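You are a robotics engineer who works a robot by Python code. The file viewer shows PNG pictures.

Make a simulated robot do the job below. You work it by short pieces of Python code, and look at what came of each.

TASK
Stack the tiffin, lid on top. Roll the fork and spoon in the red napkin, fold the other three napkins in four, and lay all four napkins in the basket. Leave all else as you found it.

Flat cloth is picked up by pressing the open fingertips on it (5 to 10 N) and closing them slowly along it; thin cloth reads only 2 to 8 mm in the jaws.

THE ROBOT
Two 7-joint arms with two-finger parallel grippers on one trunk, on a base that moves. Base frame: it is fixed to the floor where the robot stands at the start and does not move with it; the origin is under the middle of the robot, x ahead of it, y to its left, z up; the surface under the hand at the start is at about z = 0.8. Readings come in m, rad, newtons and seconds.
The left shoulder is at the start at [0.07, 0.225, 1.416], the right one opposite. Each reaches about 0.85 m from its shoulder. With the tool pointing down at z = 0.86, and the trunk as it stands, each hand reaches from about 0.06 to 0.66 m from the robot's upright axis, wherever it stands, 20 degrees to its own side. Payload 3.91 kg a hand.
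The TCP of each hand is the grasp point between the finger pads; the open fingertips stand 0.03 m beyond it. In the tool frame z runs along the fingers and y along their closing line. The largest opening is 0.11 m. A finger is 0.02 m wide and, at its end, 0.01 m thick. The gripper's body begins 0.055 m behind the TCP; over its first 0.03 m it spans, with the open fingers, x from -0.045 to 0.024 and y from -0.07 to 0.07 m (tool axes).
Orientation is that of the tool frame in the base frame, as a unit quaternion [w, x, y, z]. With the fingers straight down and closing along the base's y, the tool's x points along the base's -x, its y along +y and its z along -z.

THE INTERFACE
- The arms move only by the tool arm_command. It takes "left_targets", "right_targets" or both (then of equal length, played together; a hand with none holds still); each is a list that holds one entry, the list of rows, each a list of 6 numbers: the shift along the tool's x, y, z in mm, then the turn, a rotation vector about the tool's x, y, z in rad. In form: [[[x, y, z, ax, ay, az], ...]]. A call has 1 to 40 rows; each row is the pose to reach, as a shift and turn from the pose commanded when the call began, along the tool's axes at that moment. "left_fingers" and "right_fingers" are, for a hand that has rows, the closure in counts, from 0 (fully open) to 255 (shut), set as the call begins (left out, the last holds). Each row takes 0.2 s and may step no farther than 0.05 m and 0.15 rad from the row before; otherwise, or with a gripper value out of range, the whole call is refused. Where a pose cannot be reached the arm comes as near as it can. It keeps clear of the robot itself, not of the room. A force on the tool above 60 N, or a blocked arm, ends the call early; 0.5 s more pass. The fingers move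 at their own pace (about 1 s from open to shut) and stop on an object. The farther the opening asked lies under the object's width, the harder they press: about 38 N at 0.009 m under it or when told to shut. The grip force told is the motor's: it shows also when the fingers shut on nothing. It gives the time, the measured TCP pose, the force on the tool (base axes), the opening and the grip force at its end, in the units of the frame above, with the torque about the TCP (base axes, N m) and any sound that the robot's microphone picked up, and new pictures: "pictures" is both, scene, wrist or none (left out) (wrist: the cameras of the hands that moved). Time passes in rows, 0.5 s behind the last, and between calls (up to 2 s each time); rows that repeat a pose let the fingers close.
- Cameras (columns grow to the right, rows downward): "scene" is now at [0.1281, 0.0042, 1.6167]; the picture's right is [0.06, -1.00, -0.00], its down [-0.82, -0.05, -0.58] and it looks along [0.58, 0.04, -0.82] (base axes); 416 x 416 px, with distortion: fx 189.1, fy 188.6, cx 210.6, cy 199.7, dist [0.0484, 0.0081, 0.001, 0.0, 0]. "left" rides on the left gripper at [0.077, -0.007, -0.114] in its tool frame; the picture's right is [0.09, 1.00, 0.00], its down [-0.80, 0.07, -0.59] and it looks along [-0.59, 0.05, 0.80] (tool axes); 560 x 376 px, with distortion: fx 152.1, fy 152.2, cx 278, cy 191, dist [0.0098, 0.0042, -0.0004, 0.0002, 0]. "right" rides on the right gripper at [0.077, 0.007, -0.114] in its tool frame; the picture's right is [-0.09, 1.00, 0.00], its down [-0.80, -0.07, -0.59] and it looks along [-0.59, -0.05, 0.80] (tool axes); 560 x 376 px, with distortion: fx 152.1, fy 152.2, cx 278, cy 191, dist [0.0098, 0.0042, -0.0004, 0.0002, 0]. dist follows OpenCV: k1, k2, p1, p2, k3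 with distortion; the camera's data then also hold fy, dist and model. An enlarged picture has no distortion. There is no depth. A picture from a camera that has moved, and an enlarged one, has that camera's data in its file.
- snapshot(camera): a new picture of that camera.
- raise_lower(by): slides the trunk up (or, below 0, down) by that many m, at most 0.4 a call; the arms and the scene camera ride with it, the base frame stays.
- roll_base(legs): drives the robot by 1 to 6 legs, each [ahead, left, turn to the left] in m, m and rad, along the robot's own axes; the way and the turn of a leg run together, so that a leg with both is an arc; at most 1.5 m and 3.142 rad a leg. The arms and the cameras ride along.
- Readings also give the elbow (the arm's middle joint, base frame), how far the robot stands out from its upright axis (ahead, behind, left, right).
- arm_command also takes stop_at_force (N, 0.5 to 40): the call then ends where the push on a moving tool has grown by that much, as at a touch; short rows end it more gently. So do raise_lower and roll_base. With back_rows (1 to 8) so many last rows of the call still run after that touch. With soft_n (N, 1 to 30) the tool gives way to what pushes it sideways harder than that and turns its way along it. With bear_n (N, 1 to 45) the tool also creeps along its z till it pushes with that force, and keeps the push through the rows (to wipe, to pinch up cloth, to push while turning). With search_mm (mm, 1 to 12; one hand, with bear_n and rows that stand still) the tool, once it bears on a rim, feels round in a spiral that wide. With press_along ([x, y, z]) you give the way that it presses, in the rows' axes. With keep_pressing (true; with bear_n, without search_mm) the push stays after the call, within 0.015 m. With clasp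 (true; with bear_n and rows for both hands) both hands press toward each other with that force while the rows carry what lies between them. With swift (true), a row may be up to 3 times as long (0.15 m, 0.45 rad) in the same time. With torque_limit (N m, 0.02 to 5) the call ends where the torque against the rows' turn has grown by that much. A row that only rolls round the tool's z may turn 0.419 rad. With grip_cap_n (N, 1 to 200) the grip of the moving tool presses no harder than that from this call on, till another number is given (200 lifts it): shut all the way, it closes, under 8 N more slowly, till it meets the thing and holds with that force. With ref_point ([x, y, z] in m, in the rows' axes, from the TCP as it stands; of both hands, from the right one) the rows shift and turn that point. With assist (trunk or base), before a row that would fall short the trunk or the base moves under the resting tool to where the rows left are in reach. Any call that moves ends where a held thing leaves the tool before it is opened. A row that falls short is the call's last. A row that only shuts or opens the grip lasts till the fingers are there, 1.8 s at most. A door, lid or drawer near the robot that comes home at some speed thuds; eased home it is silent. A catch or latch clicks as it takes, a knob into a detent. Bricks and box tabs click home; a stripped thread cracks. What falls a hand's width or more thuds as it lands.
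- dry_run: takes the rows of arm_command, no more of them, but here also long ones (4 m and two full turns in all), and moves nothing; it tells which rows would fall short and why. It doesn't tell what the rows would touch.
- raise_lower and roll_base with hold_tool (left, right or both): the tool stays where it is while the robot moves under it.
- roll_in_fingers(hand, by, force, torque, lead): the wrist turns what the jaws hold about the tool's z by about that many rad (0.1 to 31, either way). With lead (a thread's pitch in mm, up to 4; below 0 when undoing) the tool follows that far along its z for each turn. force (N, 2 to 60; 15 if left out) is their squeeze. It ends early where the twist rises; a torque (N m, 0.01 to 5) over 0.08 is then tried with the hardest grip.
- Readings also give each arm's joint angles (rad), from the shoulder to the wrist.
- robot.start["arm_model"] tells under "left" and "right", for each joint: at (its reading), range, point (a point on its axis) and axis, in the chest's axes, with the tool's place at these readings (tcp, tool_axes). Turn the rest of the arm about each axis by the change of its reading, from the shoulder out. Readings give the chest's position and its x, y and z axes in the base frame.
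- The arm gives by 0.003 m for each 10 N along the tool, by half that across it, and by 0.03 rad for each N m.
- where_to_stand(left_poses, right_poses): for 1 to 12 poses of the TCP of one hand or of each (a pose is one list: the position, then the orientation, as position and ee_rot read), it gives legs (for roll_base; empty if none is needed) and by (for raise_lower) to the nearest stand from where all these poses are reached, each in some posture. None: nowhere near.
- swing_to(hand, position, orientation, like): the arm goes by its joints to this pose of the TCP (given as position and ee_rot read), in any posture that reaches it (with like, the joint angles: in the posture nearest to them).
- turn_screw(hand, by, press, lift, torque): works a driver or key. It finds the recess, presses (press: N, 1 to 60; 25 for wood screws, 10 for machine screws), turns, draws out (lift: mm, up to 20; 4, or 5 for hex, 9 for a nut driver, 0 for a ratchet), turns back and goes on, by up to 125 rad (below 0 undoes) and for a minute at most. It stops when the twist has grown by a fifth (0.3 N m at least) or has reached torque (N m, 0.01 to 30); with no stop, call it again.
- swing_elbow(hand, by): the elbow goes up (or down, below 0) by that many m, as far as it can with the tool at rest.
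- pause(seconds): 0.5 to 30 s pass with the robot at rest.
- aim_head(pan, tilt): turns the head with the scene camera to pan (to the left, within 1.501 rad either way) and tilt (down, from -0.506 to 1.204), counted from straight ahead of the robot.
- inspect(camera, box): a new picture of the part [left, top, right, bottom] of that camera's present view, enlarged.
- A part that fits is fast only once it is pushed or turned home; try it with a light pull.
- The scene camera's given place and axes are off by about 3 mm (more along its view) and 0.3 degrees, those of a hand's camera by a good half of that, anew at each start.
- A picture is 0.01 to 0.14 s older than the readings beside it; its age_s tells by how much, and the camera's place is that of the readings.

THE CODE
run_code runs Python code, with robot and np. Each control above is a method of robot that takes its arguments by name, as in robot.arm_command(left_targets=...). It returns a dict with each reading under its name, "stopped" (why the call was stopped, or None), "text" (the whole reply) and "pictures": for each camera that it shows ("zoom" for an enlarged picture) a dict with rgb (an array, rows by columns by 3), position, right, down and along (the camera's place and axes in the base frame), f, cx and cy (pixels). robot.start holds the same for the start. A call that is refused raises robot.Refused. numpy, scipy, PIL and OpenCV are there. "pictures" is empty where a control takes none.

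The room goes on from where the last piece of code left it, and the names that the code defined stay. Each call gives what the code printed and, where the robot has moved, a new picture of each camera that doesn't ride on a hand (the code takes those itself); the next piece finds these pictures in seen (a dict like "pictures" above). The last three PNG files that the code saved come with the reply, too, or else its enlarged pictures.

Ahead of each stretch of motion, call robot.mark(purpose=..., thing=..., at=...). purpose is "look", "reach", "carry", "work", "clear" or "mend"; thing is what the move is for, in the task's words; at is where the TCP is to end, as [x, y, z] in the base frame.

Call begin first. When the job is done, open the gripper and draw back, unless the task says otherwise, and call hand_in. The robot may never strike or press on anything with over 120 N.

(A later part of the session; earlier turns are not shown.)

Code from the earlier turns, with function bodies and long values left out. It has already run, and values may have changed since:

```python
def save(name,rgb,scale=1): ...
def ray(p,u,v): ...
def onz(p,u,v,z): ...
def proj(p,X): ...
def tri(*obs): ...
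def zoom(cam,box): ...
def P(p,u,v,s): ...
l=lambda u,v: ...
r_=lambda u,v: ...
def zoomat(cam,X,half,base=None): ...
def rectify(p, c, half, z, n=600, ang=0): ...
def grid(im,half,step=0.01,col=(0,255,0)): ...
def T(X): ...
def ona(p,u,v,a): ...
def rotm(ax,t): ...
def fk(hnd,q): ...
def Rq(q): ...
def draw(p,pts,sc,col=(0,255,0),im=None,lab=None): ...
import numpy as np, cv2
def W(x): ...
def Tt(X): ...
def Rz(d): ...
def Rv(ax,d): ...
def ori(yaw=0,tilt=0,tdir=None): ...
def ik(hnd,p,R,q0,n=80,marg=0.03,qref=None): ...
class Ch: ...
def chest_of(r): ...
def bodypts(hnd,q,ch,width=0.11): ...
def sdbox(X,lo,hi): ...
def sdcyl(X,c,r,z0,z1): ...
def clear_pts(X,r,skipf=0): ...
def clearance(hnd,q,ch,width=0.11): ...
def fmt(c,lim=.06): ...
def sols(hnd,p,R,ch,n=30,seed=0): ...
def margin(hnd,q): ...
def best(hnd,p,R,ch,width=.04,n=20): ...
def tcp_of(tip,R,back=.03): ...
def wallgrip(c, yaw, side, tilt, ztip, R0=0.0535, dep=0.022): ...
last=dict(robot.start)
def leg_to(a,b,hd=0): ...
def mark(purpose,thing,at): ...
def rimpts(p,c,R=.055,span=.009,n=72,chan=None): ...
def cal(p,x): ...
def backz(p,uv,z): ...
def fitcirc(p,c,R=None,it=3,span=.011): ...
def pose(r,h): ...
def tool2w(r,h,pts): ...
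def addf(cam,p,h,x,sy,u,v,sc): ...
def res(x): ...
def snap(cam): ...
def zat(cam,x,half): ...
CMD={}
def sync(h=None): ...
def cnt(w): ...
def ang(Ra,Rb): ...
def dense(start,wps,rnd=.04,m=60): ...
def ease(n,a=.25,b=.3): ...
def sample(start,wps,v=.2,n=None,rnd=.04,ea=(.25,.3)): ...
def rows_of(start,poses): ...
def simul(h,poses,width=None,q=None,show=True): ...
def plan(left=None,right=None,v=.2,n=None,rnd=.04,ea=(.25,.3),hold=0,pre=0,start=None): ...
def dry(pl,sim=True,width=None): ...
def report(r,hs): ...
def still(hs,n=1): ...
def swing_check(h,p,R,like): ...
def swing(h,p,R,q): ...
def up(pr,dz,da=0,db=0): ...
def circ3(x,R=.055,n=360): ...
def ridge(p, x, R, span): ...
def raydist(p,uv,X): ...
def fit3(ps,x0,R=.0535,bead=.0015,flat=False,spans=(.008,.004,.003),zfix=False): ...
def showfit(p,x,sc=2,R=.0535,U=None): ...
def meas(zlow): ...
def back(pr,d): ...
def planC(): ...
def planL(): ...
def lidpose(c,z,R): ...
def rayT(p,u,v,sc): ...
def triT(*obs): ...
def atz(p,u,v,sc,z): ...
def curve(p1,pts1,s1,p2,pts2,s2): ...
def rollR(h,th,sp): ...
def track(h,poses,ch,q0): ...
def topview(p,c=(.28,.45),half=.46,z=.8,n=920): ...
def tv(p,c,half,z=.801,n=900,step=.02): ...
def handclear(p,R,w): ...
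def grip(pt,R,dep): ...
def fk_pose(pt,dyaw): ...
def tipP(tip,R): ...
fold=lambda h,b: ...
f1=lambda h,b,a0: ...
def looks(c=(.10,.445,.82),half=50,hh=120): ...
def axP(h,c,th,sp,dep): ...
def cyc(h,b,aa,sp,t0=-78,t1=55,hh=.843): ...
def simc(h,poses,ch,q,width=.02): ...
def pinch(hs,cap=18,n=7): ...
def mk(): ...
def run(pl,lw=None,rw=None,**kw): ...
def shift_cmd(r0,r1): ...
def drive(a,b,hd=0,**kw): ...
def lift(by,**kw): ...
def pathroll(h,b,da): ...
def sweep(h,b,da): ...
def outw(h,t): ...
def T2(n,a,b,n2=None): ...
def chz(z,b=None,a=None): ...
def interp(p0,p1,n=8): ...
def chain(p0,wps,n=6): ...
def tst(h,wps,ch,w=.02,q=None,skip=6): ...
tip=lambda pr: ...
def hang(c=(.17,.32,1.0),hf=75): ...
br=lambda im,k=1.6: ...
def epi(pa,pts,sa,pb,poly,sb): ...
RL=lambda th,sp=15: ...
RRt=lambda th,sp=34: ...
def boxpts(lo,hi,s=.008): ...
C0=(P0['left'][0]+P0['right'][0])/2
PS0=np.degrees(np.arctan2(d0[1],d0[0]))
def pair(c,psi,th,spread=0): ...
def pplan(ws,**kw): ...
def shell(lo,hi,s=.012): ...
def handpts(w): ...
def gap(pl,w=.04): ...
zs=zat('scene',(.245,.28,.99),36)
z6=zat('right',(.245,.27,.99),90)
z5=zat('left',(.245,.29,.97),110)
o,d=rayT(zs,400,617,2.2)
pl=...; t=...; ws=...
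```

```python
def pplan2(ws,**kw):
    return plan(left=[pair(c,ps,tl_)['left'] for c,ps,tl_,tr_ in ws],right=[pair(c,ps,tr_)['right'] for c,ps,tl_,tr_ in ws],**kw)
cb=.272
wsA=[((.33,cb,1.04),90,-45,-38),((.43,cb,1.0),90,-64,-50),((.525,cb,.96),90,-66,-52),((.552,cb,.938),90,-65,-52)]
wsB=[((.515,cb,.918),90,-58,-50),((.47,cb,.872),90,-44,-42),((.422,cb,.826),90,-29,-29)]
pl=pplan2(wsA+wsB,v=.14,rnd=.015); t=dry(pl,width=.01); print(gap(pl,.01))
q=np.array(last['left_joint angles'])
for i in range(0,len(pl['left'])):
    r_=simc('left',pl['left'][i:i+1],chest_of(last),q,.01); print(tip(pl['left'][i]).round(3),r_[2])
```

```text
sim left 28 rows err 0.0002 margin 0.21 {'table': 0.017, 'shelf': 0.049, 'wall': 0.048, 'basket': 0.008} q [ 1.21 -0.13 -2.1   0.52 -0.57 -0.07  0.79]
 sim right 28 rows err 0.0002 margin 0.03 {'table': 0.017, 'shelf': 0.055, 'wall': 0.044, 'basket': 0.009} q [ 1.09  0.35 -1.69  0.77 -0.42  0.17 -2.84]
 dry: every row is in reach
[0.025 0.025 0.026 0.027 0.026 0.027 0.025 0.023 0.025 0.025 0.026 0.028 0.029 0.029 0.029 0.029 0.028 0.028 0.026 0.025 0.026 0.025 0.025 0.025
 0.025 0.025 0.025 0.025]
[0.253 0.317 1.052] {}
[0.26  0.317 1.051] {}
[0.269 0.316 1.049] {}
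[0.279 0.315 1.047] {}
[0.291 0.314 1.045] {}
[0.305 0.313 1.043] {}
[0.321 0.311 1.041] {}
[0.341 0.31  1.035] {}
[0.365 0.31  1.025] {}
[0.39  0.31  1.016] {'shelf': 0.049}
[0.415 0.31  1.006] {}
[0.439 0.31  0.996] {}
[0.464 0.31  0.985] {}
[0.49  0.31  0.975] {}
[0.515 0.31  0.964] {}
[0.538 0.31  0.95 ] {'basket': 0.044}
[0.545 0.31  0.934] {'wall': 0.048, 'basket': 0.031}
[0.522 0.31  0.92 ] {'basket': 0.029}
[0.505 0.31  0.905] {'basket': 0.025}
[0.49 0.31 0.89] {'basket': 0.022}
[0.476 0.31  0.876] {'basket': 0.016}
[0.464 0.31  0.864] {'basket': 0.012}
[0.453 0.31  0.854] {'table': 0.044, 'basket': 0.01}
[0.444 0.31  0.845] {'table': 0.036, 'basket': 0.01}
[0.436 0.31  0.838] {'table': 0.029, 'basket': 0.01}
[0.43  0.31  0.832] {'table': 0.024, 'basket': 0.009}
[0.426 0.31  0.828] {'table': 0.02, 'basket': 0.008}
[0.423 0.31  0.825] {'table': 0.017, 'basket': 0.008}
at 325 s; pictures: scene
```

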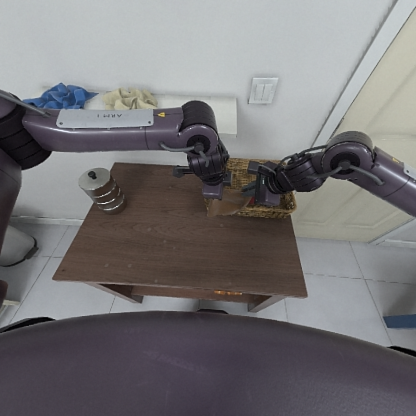

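```python
cb=.269
wsA=[((.33,cb,1.04),90,-45,-38),((.43,cb,1.0),90,-64,-50),((.52,cb,.965),90,-66,-52),((.548,cb,.943),90,-65,-52)]
pl=pplan2(wsA,v=.16,rnd=.02); t=dry(pl,width=.01)
if 'every' in t:
    mark('carry','brown napkin',pl['left'][-1][0])
    r=run(pl)
zs=zat('scene',(.53,cb,.87),30); z5=zat('left',(.54,cb,.86),100); z6=zat('right',(.54,cb,.88),100)
save('a.png',zs['rgb'],2.2); save('b.png',br(z5['rgb'],1.3),2); save('c.png',br(z6['rgb'],1.2),2)
```

```text
sim left 16 rows err 0.0001 margin 0.19 {'shelf': 0.049, 'wall': 0.044, 'basket': 0.037} q [ 1.18 -0.21 -2.26  0.3  -0.09 -0.33  0.72]
 sim right 16 rows err 0.0001 margin 0.03 {'shelf': 0.055, 'wall': 0.041, 'basket': 0.039} q [ 1.18  0.23 -1.67  0.51 -0.18  0.24 -2.97]
 dry: every row is in reach
left tcp [0.5259 0.3103 0.9523] tip [0.5529 0.3065 0.9397] err mm [ 3.7 -0.8 -2.6] 0.005 rad F [-2.8 -1.9  0.8] M [ 0.01 -0.02  0.29] w 0.0026 gf 22.5 q [ 1.18 -0.18 -2.17  0.33 -0.06 -0.35  0.62]
right tcp [0.5262 0.2166 0.9575] tip [0.5469 0.2309 0.9412] err mm [ 0.1  0.  -2.6] 0.009 rad F [3.2 0.7 0.9] M [ 0.08  0.49 -0.06] w 0.0022 gf 23.5 q [ 1.23  0.26 -1.86  0.58 -0.08  0.23 -2.79]
t 328.8 chest z 1.3383 stopped: None left joints allow a turn about the tool's z of: [4.014, -3.491] right joints allow a turn about the tool's z of: [6.283, -0.873]
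at 329 s; pictures: scene, a.png, b.png, c.png
```

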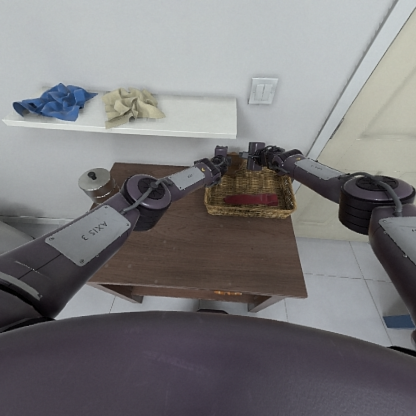

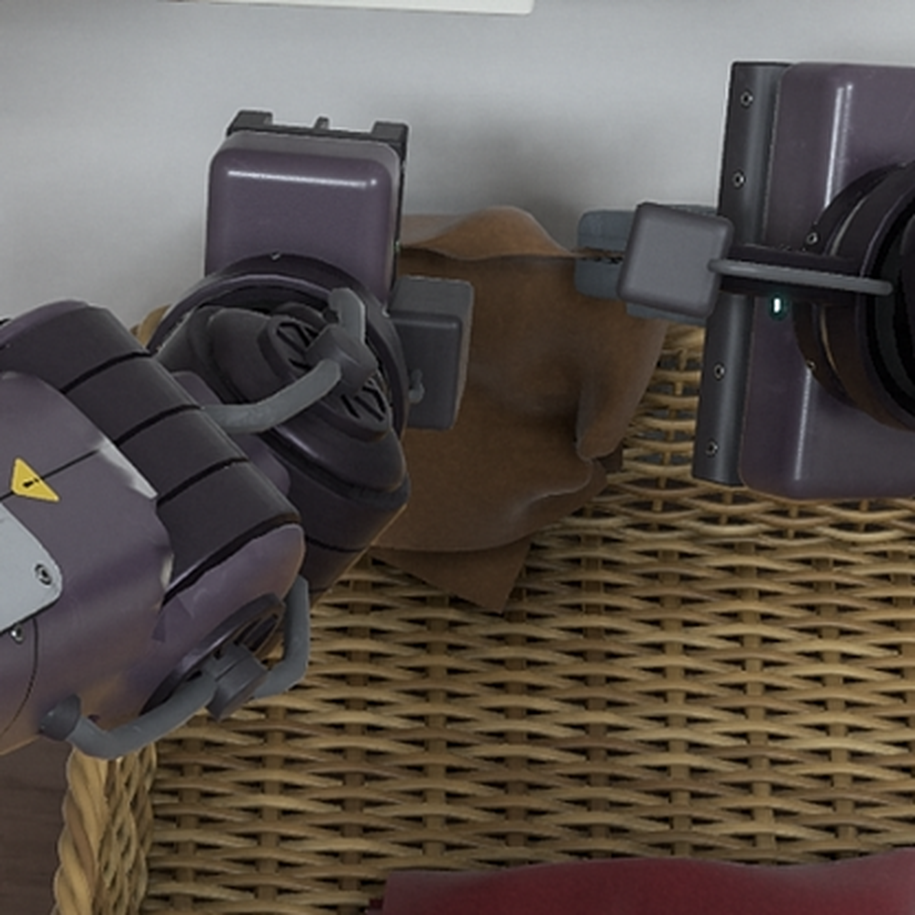

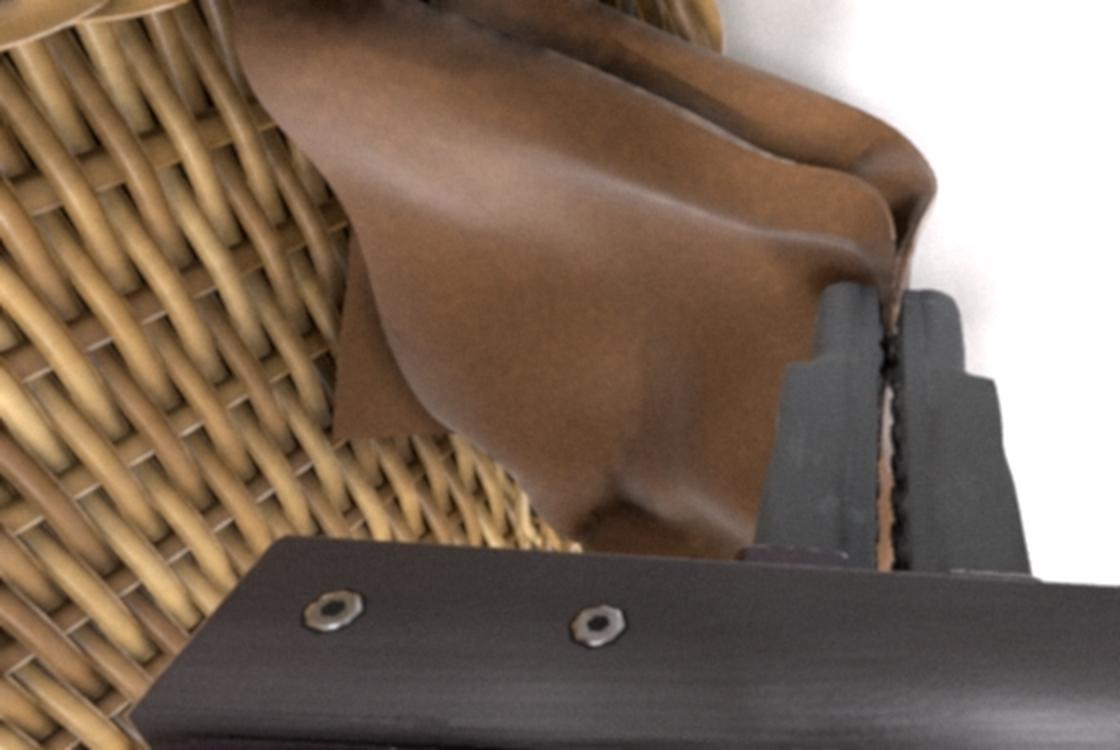

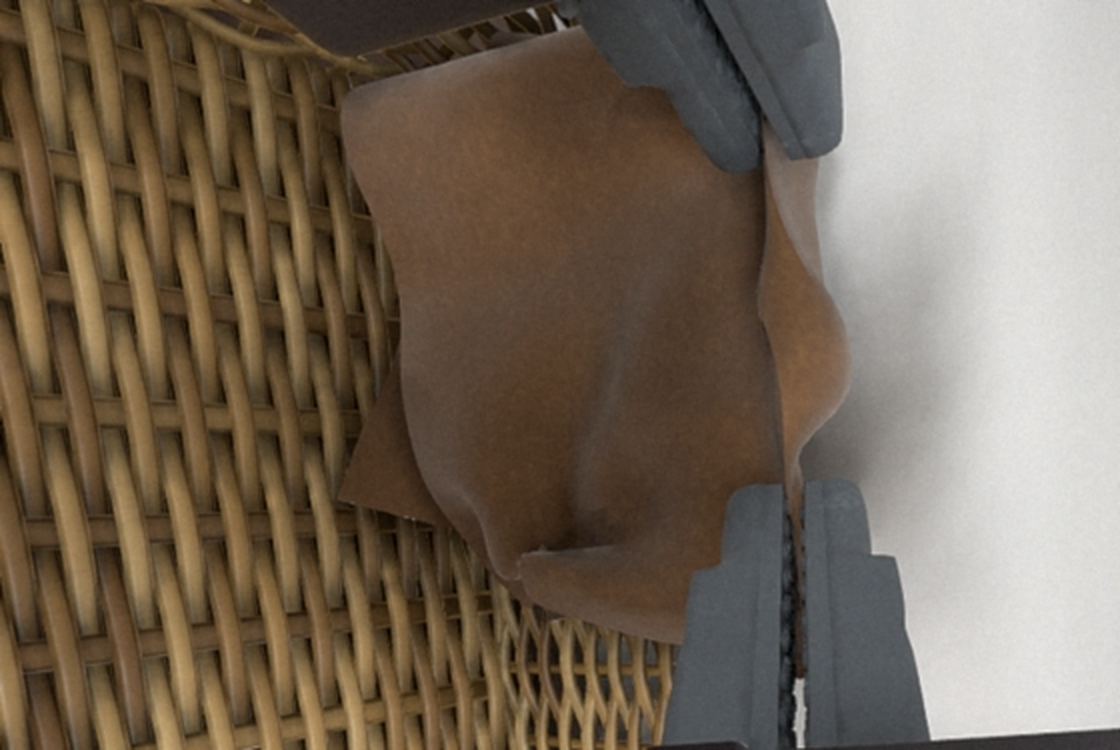

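```python
print('inner corner',triT((zs,503,612,2.2),(z5,335,440,2),(z6,338,500,2)))
print('fold corner',triT((z5,240,50,2),(z6,343,100,2)))
print('knot',triT((zs,580,452,2.2),(z6,522,565,2)))
print('outer corner?',triT((zs,620,467,2.2),(z6,545,617,2)))
z7=zat('scene',(.55,.23,.86),16); save('a.png',br(z7['rgb'],1.8),2.4)
z8=zat('left',(.55,.30,.84),70); save('b.png',br(z8['rgb'],1.6),2)
```

```text
inner corner (array([0.5155, 0.2475, 0.8123]), [0.0003, 0.0006, 0.0008])
fold corner (array([0.5237, 0.3402, 0.828 ]), [0.0014, 0.0014])
knot (array([0.532 , 0.2282, 0.8703]), [0.001, 0.001])
outer corner? (array([0.5526, 0.2125, 0.8443]), [0.0, 0.0])
at 329 s; pictures: a.png, b.png
```

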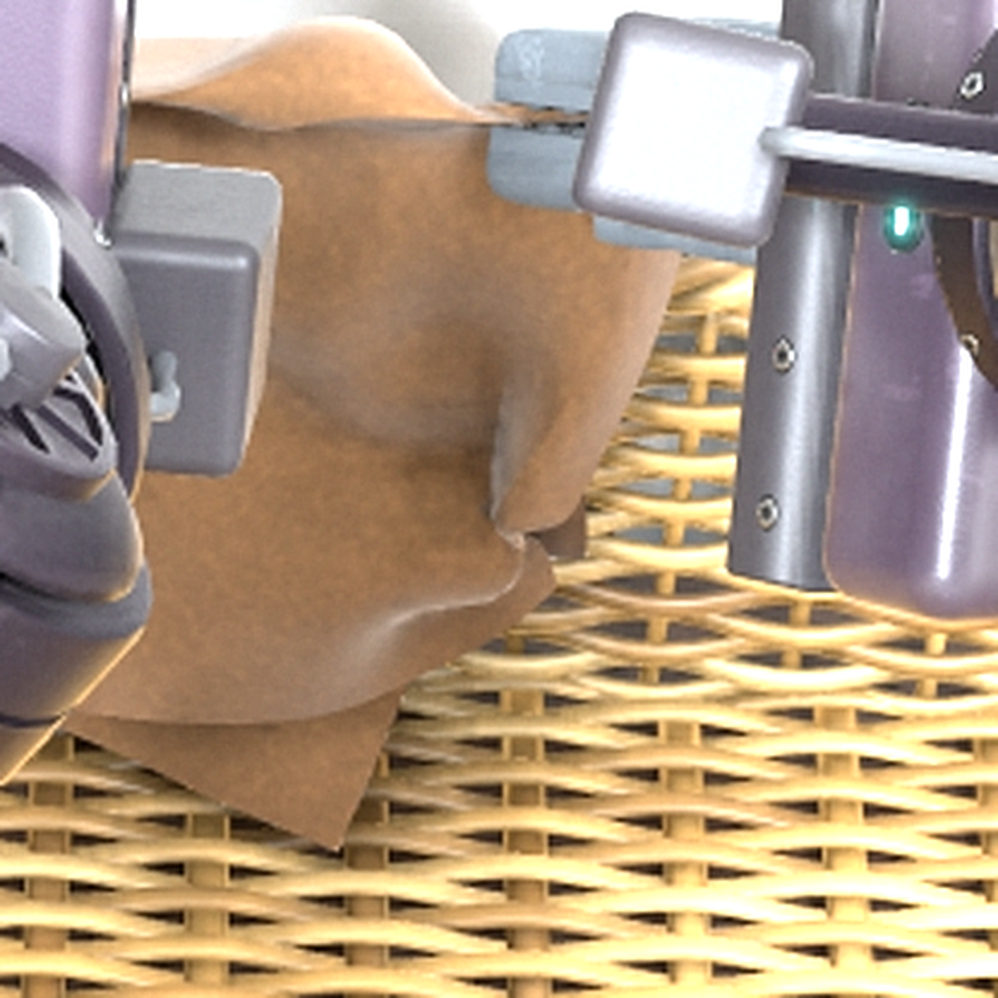

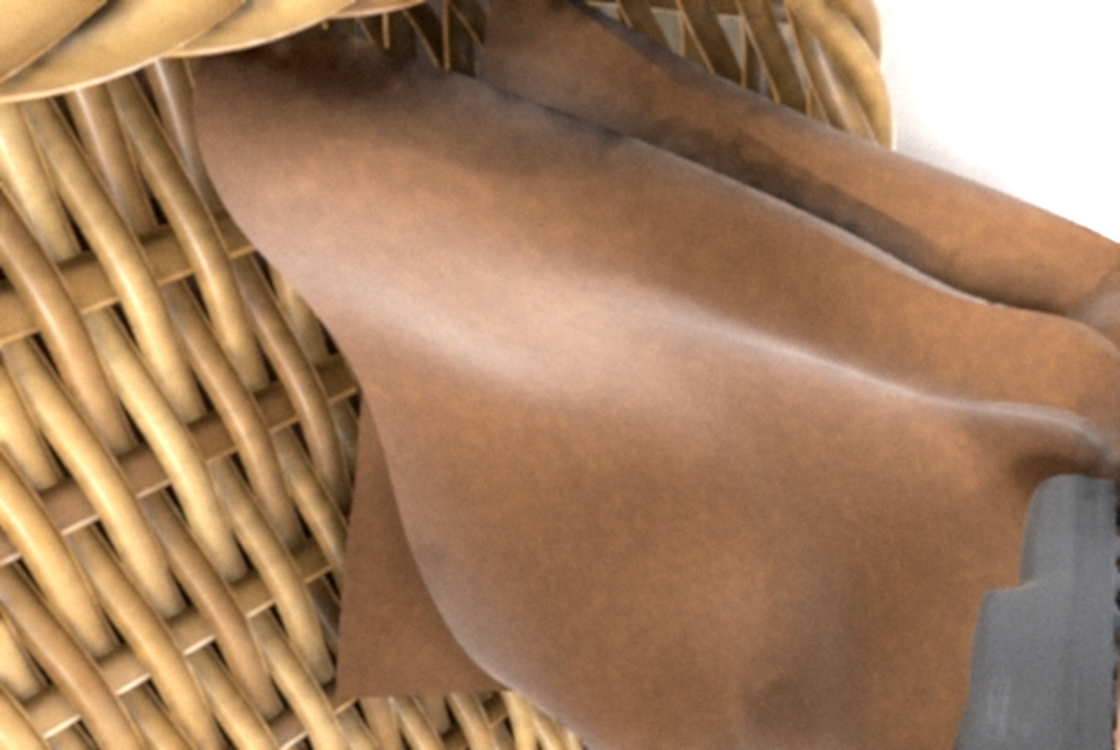

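```python
FL=np.array([.422,.307,.826]); FR=np.array([.422,.231,.826])
def tilted(hL,phi,thl,thr,roll,yaw=0):
    t_=np.array([np.cos(np.radians(phi)),-np.sin(np.radians(phi)),1]); hR=max(0,hL-.076*np.sin(np.radians(phi)))
    o={}
    for h,F,hh,th in (('left',FL,hL,thl),('right',FR,hR,thr)):
        R=Rz(yaw)@Rv([1,0,0],roll)@pair((0,0,0),90,th)[h][1]; o[h]=tipP(F+hh*t_,R)
    return o
A=tilted(.155,35,-65,-52,35,-12)
A={h:up(A[h],.008,.0,0) for h in A}
print({h:tip(A[h]) for h in A})
pl=plan(left=[A['left']],right=[A['right']],v=.08); t=dry(pl,width=.003); print(gap(pl,.003))
print([round(float(np.linalg.norm(tip(a)-tip(b))),3) for a,b in zip(pl['left'],pl['right'])])
```

```text
{'left': array([0.549 , 0.2181, 0.989 ]), 'right': array([0.5133, 0.1671, 0.9454])}
 sim left 18 rows err 0.0691 margin 0.09 {'shelf': 0.015, 'wall': 0.043, 'basket': 0.039} q [ 1.14 -0.25 -1.61  0.37 -0.   -0.59 -0.61]
 sim right 18 rows err 0.0002 margin 0.22 {'wall': 0.044, 'basket': 0.039} q [ 0.91  0.44 -1.51  0.67  0.35  0.37 -2.55]
 dry: left hand would fall short: row 8, 9, 10, 11, 12, 13, 14, 15, 16, 17, 18 (row 8: the arm is stretched; short by 0.008 m and 0.052 rad; the last pose is in reach with the trunk moved by -0.05 m; with assist the robot looks for a place from which the rows are in reach)
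[0.028 0.027 0.026 0.025 0.024 0.023 0.023 0.023 0.023 0.023 0.023 0.023 0.022 0.023 0.023 0.023 0.024 0.024]
[0.076, 0.075, 0.073, 0.072, 0.071, 0.07, 0.069, 0.069, 0.069, 0.069, 0.07, 0.071, 0.072, 0.073, 0.074, 0.075, 0.076, 0.076]
at 329 s; pictures: scene
```

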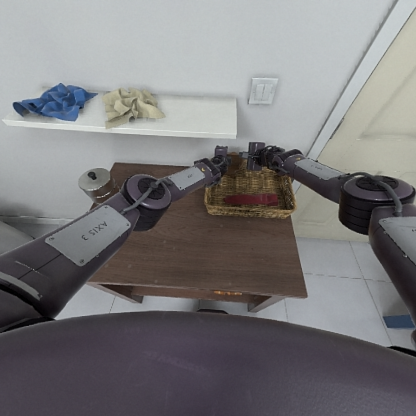

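```python
qL=np.array(last['left_joint angles']); qR=np.array(last['right_joint angles']); ch=chest_of(last)
for dz in (0,-.07):
  c2=Ch(ch.p+[0,0,dz],ch.R)
  for thl in (-65,-78):
    for yaw in (-25,-35):
        A=tilted(.152,35,thl,-55,35,yaw); A={h:up(A[h],.008) for h in A}
        pl=plan(left=[A['left']],right=[A['right']],n=8)
        print(dz,thl,yaw,simc('left',pl['left'],c2,qL,.003),simc('right',pl['right'],c2,qR,.003)[:3],gap(pl,.003).min())
```

```text
0 -65 -25 (0.0018, 0.04, {'shelf': 0.022, 'wall': 0.043, 'basket': 0.041}, array([ 1.2, -0.4, -1.9,  0.1, -0.1, -0.2, -0.4])) (0.0, 0.23, {'wall': 0.046, 'basket': 0.033}) 0.02
0 -65 -35 (0.0002, 0.03, {'shelf': 0.021, 'wall': 0.043, 'basket': 0.041}, array([ 1.2, -0.3, -2.5,  0.2,  0. , -0. ,  0.2])) (0.0001, 0.23, {'wall': 0.046, 'basket': 0.032}) 0.019
0 -78 -25 (0.0058, 0.03, {'wall': 0.043, 'basket': 0.041}, array([ 1. , -0.4, -2.5,  0.1,  0.2, -0.1,  0.1])) (0.0, 0.23, {'wall': 0.046, 'basket': 0.033}) 0.027
0 -78 -35 (0.0206, 0.03, {'shelf': 0.046, 'wall': 0.043, 'basket': 0.041}, array([ 1.1, -0.3, -1.7,  0.1,  0.2,  0.2, -0.8])) (0.0001, 0.23, {'wall': 0.046, 'basket': 0.032}) 0.027
-0.07 -65 -25 (0.0001, 0.17, {'shelf': 0.022, 'wall': 0.043, 'basket': 0.041}, array([ 1.5, -0.2, -2.4,  0.6, -0.2, -0.3,  0.3])) (0.0002, 0.26, {'wall': 0.046, 'basket': 0.033}) 0.02
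-0.07 -65 -35 (0.0001, 0.09, {'shelf': 0.017, 'wall': 0.043, 'basket': 0.041}, array([ 1.6, -0.2, -2.5,  0.7, -0. , -0.2,  0.2])) (0.0002, 0.26, {'wall': 0.046, 'basket': 0.032}) 0.019
-0.07 -78 -25 (0.0001, 0.03, {'shelf': 0.05, 'wall': 0.043, 'basket': 0.041}, array([ 1.5, -0.2, -2.5,  0.7,  0.1, -0.4,  0.3])) (0.0002, 0.26, {'wall': 0.046, 'basket': 0.033}) 0.027
-0.07 -78 -35 (0.0001, 0.03, {'shelf': 0.05, 'wall': 0.043, 'basket': 0.041}, array([ 1.4, -0.1, -2.5,  0.6,  0.3, -0.2,  0.1])) (0.0002, 0.26, {'wall': 0.046, 'basket': 0.032}) 0.027
at 329 s; pictures: none, as the robot has not moved
```

```python
mark('mend','brown napkin',CMD['left'][0])
r=lift(-.06,hold_tool='both'); sync()
A=tilted(.152,35,-70,-55,35,-25); A={h:up(A[h],.01) for h in A}
pl=plan(left=[A['left']],right=[A['right']],v=.08); t=dry(pl,width=.003); print(gap(pl,.003).min())
if 'every' in t:
    mark('mend','brown napkin',A['left'][0])
    r=run(pl)
zs=zat('scene',(.53,.20,.88),30); z5=zat('left',(.54,.19,.88),100); z6=zat('right',(.54,.19,.88),100)
save('a.png',br(zs['rgb'],1.3),2.2); save('b.png',br(z5['rgb'],1.3),2); save('c.png',br(z6['rgb'],1.2),2)
```

```text
left tcp [0.524  0.312  0.9546] tip [0.5509 0.3082 0.942 ] err mm [ 1.5 -0.3 -1.1] 0.005 rad F [-0.4 -2.4  0.2] M [ 0.07 -0.03  0.19] w 0.0026 gf 23.3 q [ 1.37  0.   -2.07  0.74 -0.16 -0.51  0.6 ]
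right tcp [0.5253 0.2172 0.9591] tip [0.546  0.2315 0.9428] err mm [ 0.  0. -1.] 0.005 rad F [2.2 0.  1.2] M [0.04 0.51 0.02] w 0.0022 gf 23.2 q [ 1.37  0.38 -1.86  0.83 -0.16  0.14 -2.75]
t 330.7 chest z 1.2786 stopped: None
 sim left 21 rows err 0.0001 margin 0.16 {'shelf': 0.031, 'wall': 0.044, 'basket': 0.04} q [ 1.49 -0.2  -2.41  0.64 -0.09 -0.34  0.22]
 sim right 21 rows err 0.0002 margin 0.25 {'wall': 0.045, 'basket': 0.035} q [ 1.    0.59 -1.62  1.09  0.45 -0.16 -2.54]
 dry: every row is in reach
0.022
left tcp [0.5186 0.2293 0.9984] tip [0.5452 0.22   0.988 ] err mm [-1.4  0.1 -0.1] 0.005 rad F [-0.1 -1.4  0.9] M [-0.    0.08  0.05] w 0.0025 gf 22.8 q [ 1.44 -0.11 -2.16  0.7  -0.07 -0.4  -0.06]
right tcp [0.4831 0.1601 0.9476] tip [0.5114 0.1693 0.9434] err mm [ 0.5  0.5 -1.1] 0.012 rad F [3.6 2.8 3. ] M [-0.09  0.66 -0.46] w 0.0022 gf 23.0 q [ 1.04  0.59 -1.7   1.11  0.49 -0.2  -2.51]
t 336.5 chest z 1.278 stopped: None left joints allow a turn about the tool's z of: [3.316, -3.491] right joints allow a turn about the tool's z of: [5.76, -1.047]
at 337 s; pictures: scene, a.png, b.png, c.png
```

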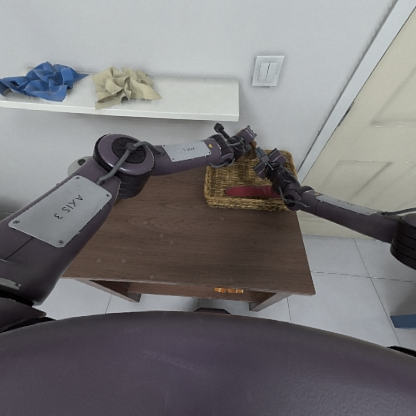

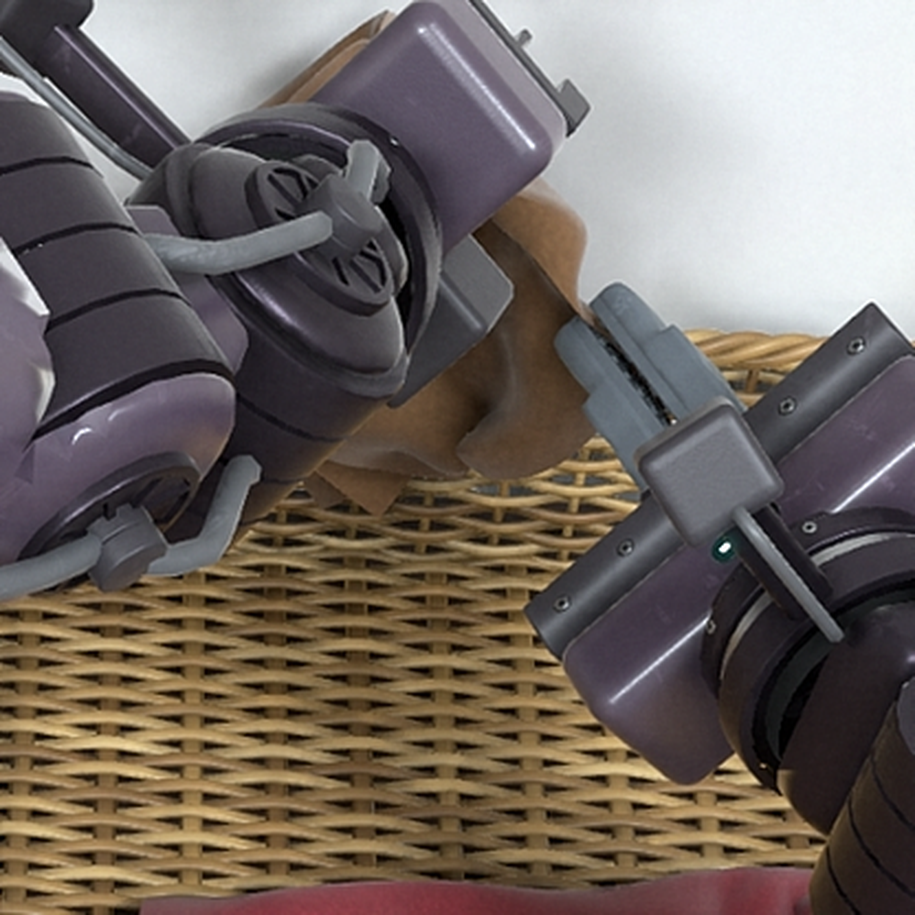

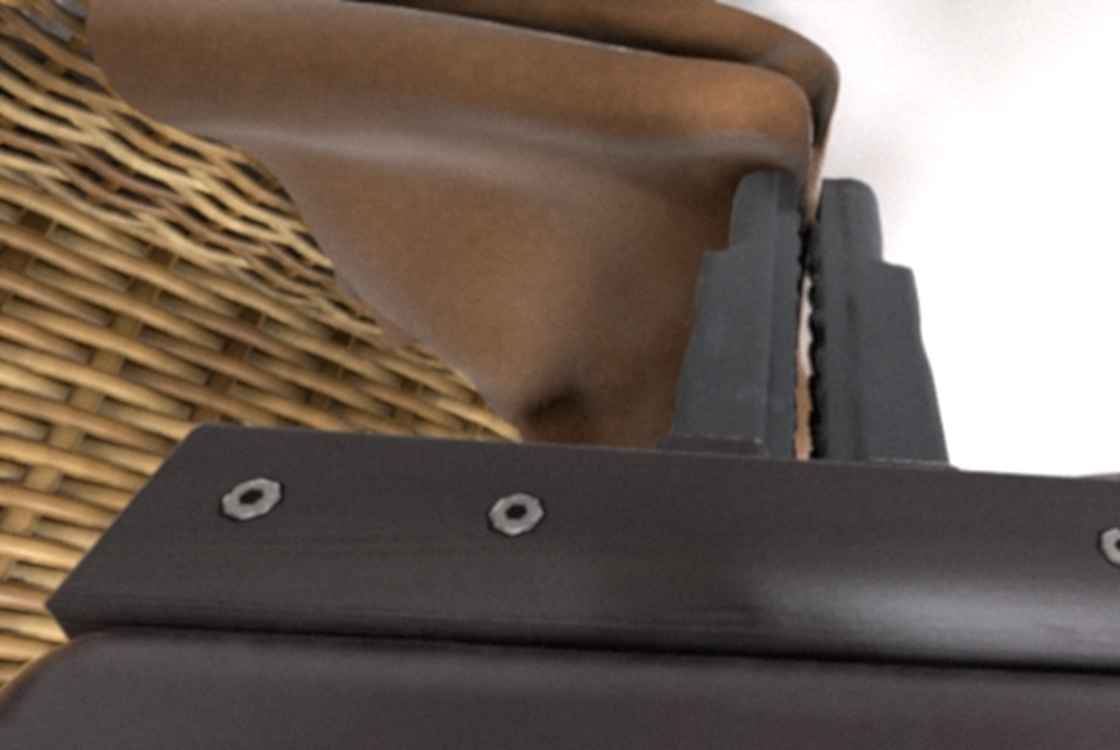

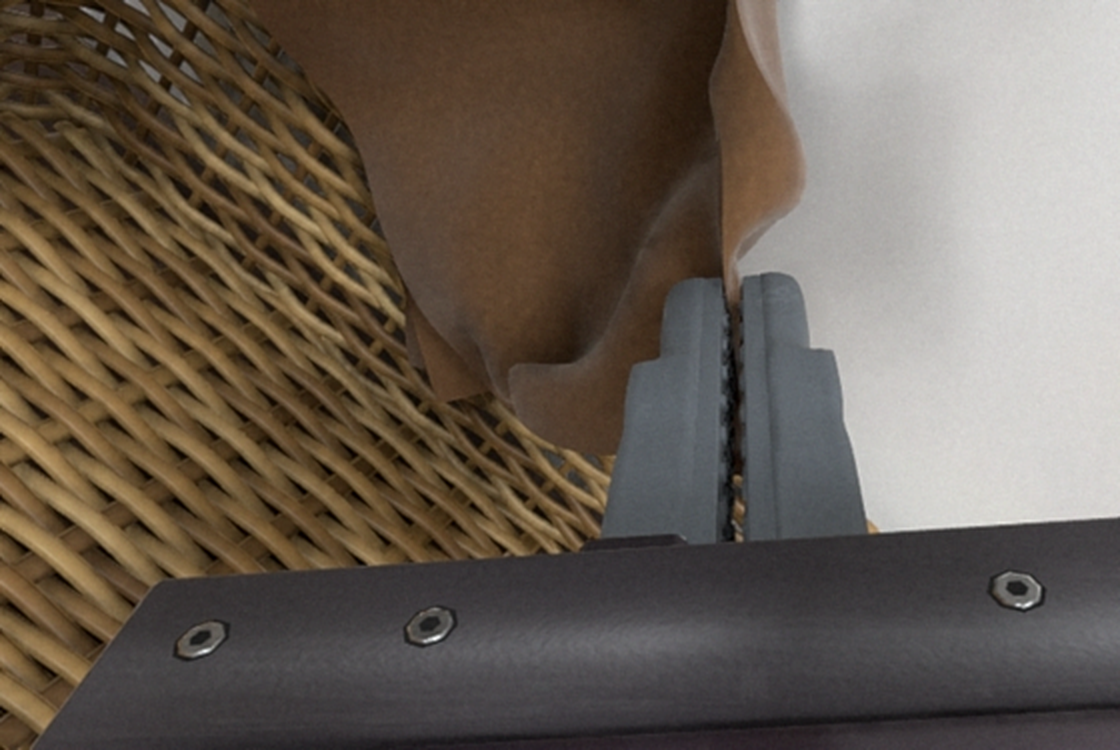

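```python
tl=tip(pose(last,'left')); tr=tip(pose(last,'right')); u=(tl-tr)/np.linalg.norm(tl-tr)
for lab,a,b in (('inner1',(384,515),(438,401)),('inner2',(325,510),(410,366)),('knot',(460,450),(510,370)),('outer',(455,480),(492,393))):
    X,e=triT((zs,*a,2.2),(z6,*b,2)); dd=X-tl; print(lab,X,e,'u',round(dd@u,3),'v',round(np.linalg.norm(dd-u*(dd@u)),3))
```

```text
inner1 [0.5485 0.212  0.8341] [0.0003, 0.0003] u -0.095 v 0.122
inner2 [0.5636 0.2286 0.8212] [0.0005, 0.0005] u -0.085 v 0.145
knot [0.5242 0.1973 0.8839] [0.0002, 0.0002] u -0.086 v 0.066
outer [0.5236 0.1972 0.8739] [0.001, 0.001] u -0.092 v 0.074
at 337 s; pictures: none, as the robot has not moved
```

```python
Ws=[(.125,-64,-52,32,-22,.014),(.085,-54,-45,26,-16,.006),(.044,-42,-36,15,-8,.002),(.0,-29,-29,0,0,0)]
Ps=[{h:up(v_,dz) for h,v_ in tilted(hL,35,a_,b_,ro,ya).items()} for hL,a_,b_,ro,ya,dz in Ws]
pl=plan(left=[p['left'] for p in Ps],right=[p['right'] for p in Ps],v=.09,rnd=.01); t=dry(pl,width=.003); print(gap(pl,.003).min())
print([round(float(np.linalg.norm(tip(a)-tip(b))),3) for a,b in zip(pl['left'],pl['right'])])
if 'every' in t:
    mark('carry','brown napkin',Ps[-1]['left'][0])
    r=run(pl)
zs=zat('scene',(.48,.27,.82),30); z5=zat('left',(.48,.29,.81),110); z6=zat('right',(.48,.24,.81),110)
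save('a.png',br(zs['rgb'],1.3),2.2); save('b.png',br(z5['rgb'],1.3),2); save('c.png',br(z6['rgb'],1.2),2)
```

```text
sim left 28 rows err 0.0002 margin 0.28 {'table': 0.02, 'shelf': 0.032, 'wall': 0.051, 'basket': 0.012} q [ 1.18  0.06 -1.56  0.78 -0.75 -0.43  0.45]
 sim right 28 rows err 0.0002 margin 0.46 {'table': 0.017, 'basket': -0.008} q [ 1.33  0.45 -1.99  1.03 -0.32  0.17 -2.54]
 dry: every row is in reach
0.013
[0.076, 0.076, 0.077, 0.078, 0.078, 0.079, 0.079, 0.079, 0.079, 0.079, 0.078, 0.077, 0.077, 0.077, 0.077, 0.077, 0.076, 0.073, 0.071, 0.07, 0.069, 0.07, 0.071, 0.072, 0.073, 0.074, 0.075, 0.076]
left tcp [0.4071 0.3107 0.8515] tip [0.4216 0.3069 0.8255] err mm [-0.4 -0.1 -0.5] 0.002 rad F [-0.5 -1.2 -0.3] M [ 0.06 -0.12  0.07] w 0.0025 gf 23.1 q [ 1.18  0.08 -1.55  0.82 -0.75 -0.46  0.46]
right tcp [0.4107 0.2167 0.8473] tip [0.4236 0.2308 0.8242] err mm [ 1.5 -0.1 -1.8] 0.002 rad F [ 1.1 -0.2 -1.1] M [0.11 0.23 0.1 ] w 0.0022 gf 22.9 q [ 1.33  0.46 -1.98  1.04 -0.32  0.16 -2.54]
t 343.2 chest z 1.2783 stopped: None left joints allow a turn about the tool's z of: [4.363, -3.665] right joints allow a turn about the tool's z of: [6.283, -0.873]
at 343 s; pictures: scene, a.png, b.png, c.png
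```

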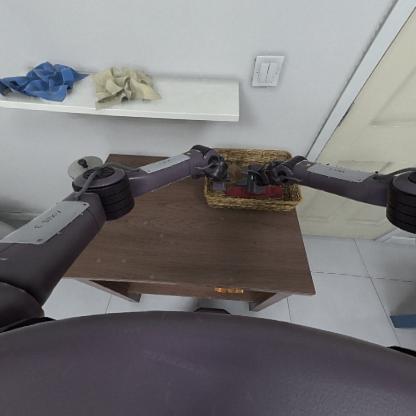

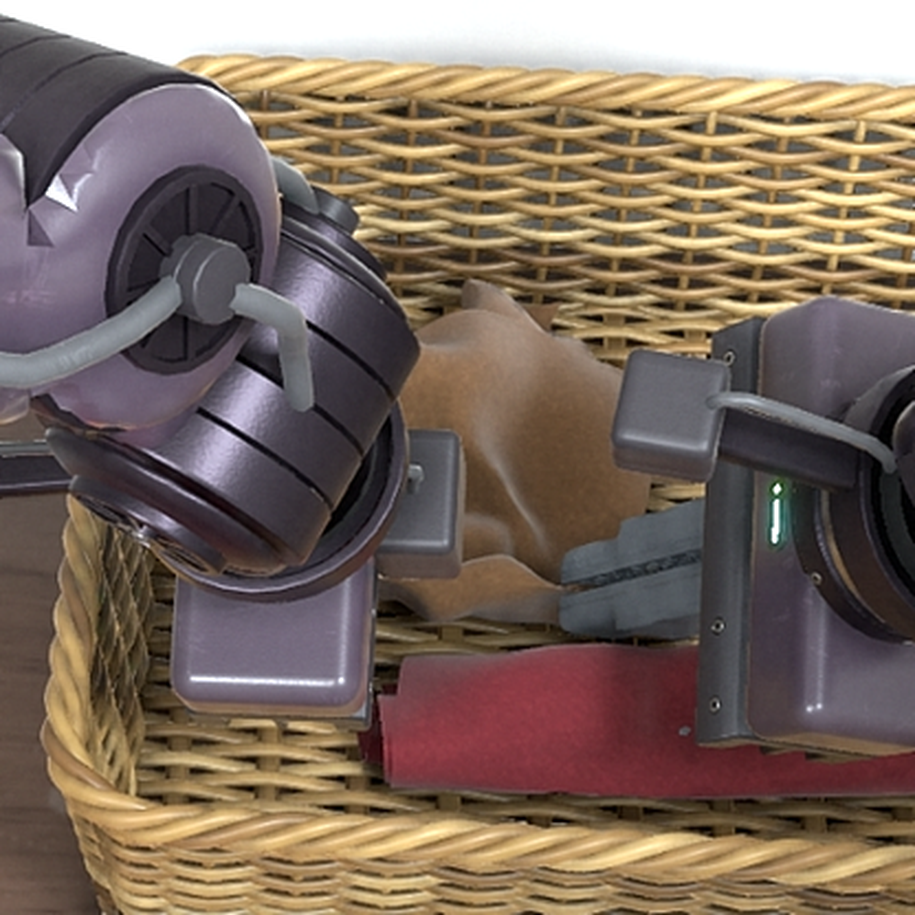

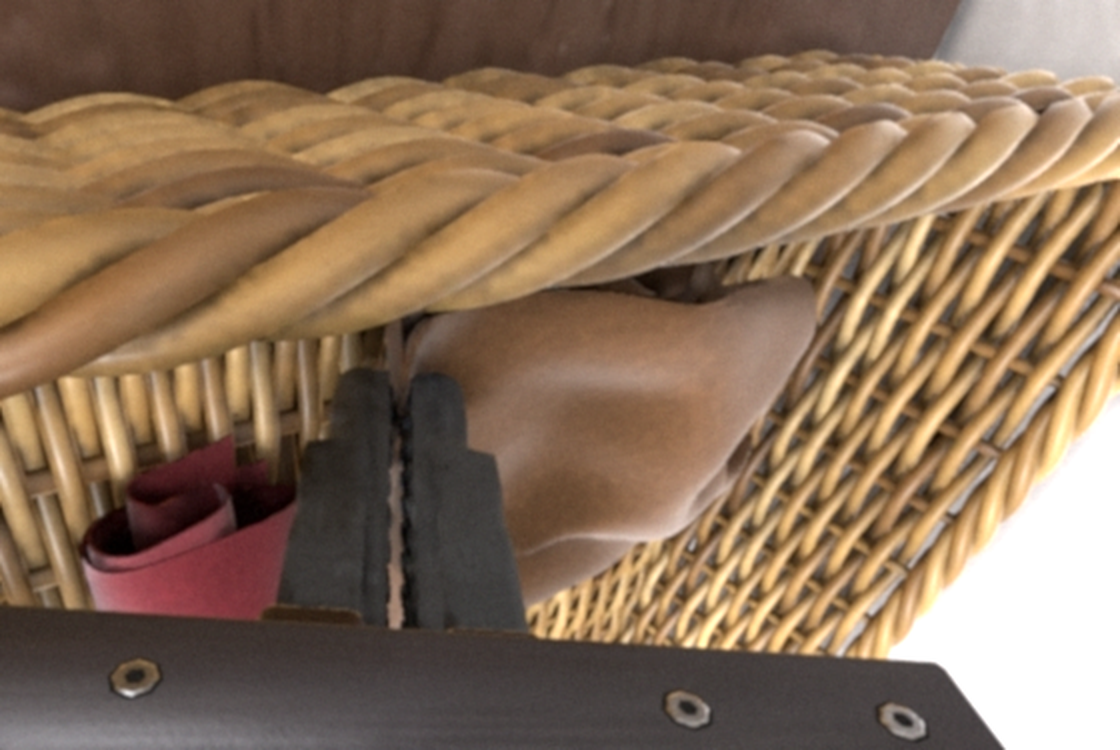

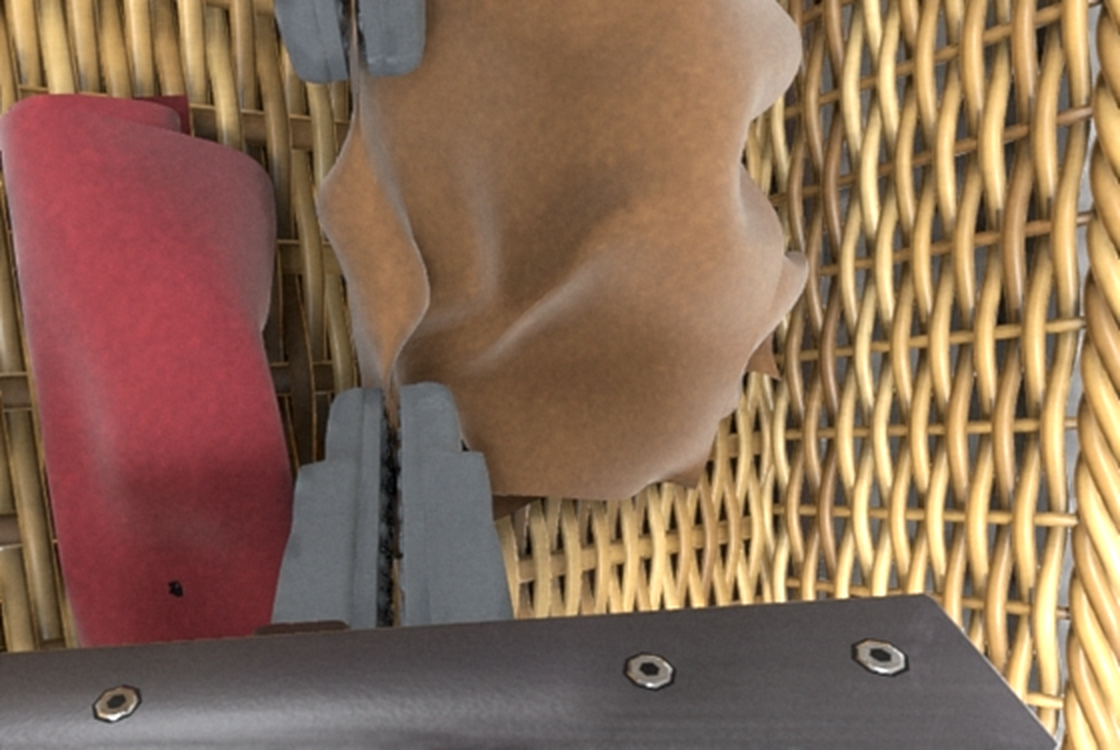

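```python
q=np.array(last['right_joint angles'])
for i in range(10,28,2):
    print(tip(pl['right'][i]).round(3),{k:round(v,3) for k,v in handclear(*pl['right'][i],.003).items() if k=='basket'})
H=handpts(.003)[:,:3]; i=int(np.argmin([handclear(*p_,.003)['basket'] for p_ in pl['right']])); Pw=H@pl['right'][i][1].T+pl['right'][i][0]
print(i,Pw[np.argsort(Pw[:,0])[:3]],Pw[(Pw[:,0]<.30)&(Pw[:,2]<.9)][:8], Pw[np.argsort(Pw[:,2])[:2]])
out=lambda h,F,th:[tipP(F+[-.008,0,.003],pair((0,0,0),90,-29)[h][1]),tipP(F+[-.014,0,.025],pair((0,0,0),90,-29)[h][1]),tipP(F+[-.03,0,.10],pair((0,0,0),90,-35)[h][1]),tipP(F+[-.10,0,.16],pair((0,0,0),90,-40)[h][1])]
pl2=plan(left=out('left',FL,0),right=out('right',FR,0),v=.15,rnd=.008,pre=1); t=dry(pl2,width=.016)
```

```text
[0.451 0.211 0.867] {'basket': -0.004}
[0.442 0.217 0.854] {'basket': -0.008}
[0.432 0.224 0.841] {'basket': -0.007}
[0.423 0.23  0.83 ] {'basket': -0.008}
[0.422 0.231 0.828] {'basket': -0.007}
[0.422 0.231 0.827] {'basket': -0.0}
[0.422 0.231 0.827] {'basket': 0.004}
[0.422 0.231 0.826] {'basket': 0.009}
[0.422 0.231 0.826] {'basket': 0.009}
12 [[0.2308 0.1141 0.9511]
 [0.2311 0.1024 0.9375]
 [0.2353 0.1213 0.967 ]] [[0.2997 0.1625 0.8845]
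 [0.2979 0.1714 0.8923]
 [0.2903 0.1064 0.8966]
 [0.2964 0.1327 0.8908]] [[0.4361 0.215  0.8419]
 [0.3464 0.1766 0.8421]]
 sim left 10 rows err 0.0002 margin 0.29 {'table': 0.017, 'shelf': 0.052, 'basket': 0.009} q [ 1.27  0.38 -1.4   1.67 -1.17 -0.86  0.95]
 sim right 10 rows err 0.0001 margin 0.46 {'table': 0.013, 'basket': 0.005} q [ 1.62  0.93 -1.95  1.9  -0.41 -0.25 -2.51]
 dry: every row is in reach
at 343 s; pictures: scene
```

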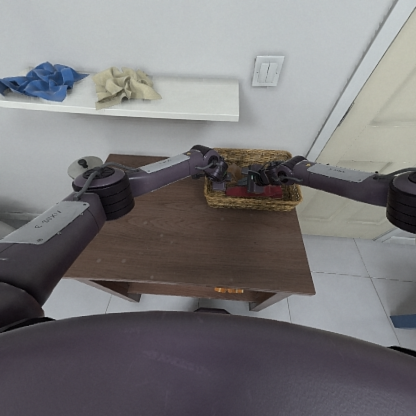

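```python
mark('clear','brown napkin',pl2['left'][-1][0])
pl2=plan(left=out('left',FL,0),right=out('right',FR,0),n=13,rnd=.008,pre=1)
r=run(pl2,lw=.016,rw=.016)
zs=zat('scene',(.44,.19,.82),52); z5=zat('left',(.48,.27,.81),70); z6=zat('right',(.48,.27,.81),70)
save('a.png',tv(zs,(.43,.19),.21,z=.808)); save('b.png',br(z5['rgb'],1.3),2); save('c.png',br(z6['rgb'],1.2),2)
```

```text
left tcp [0.3015 0.3108 1.008 ] tip [0.3207 0.307  0.9853] err mm [-1.3  0.1 -0.8] 0.002 rad F [-0.7 -0.7 -0.1] M [-0.02 -0.14  0.09] w 0.0155 gf 0.1 q [ 1.27  0.38 -1.39  1.69 -1.19 -0.86  0.97]
right tcp [0.3047 0.2172 1.0055] tip [0.3218 0.2311 0.9852] err mm [-0.3  0.3 -0.7] 0.007 rad F [ 2.6 -0.7 -0.4] M [0.2  0.4  0.18] w 0.0162 gf 0.0 q [ 1.63  0.93 -1.96  1.92 -0.42 -0.27 -2.5 ]
t 351.4 chest z 1.2767 stopped: None left joints allow a turn about the tool's z of: [4.712, -4.887] right joints allow a turn about the tool's z of: [6.283, -0.698]
at 351 s; pictures: scene, a.png, b.png, c.png
```

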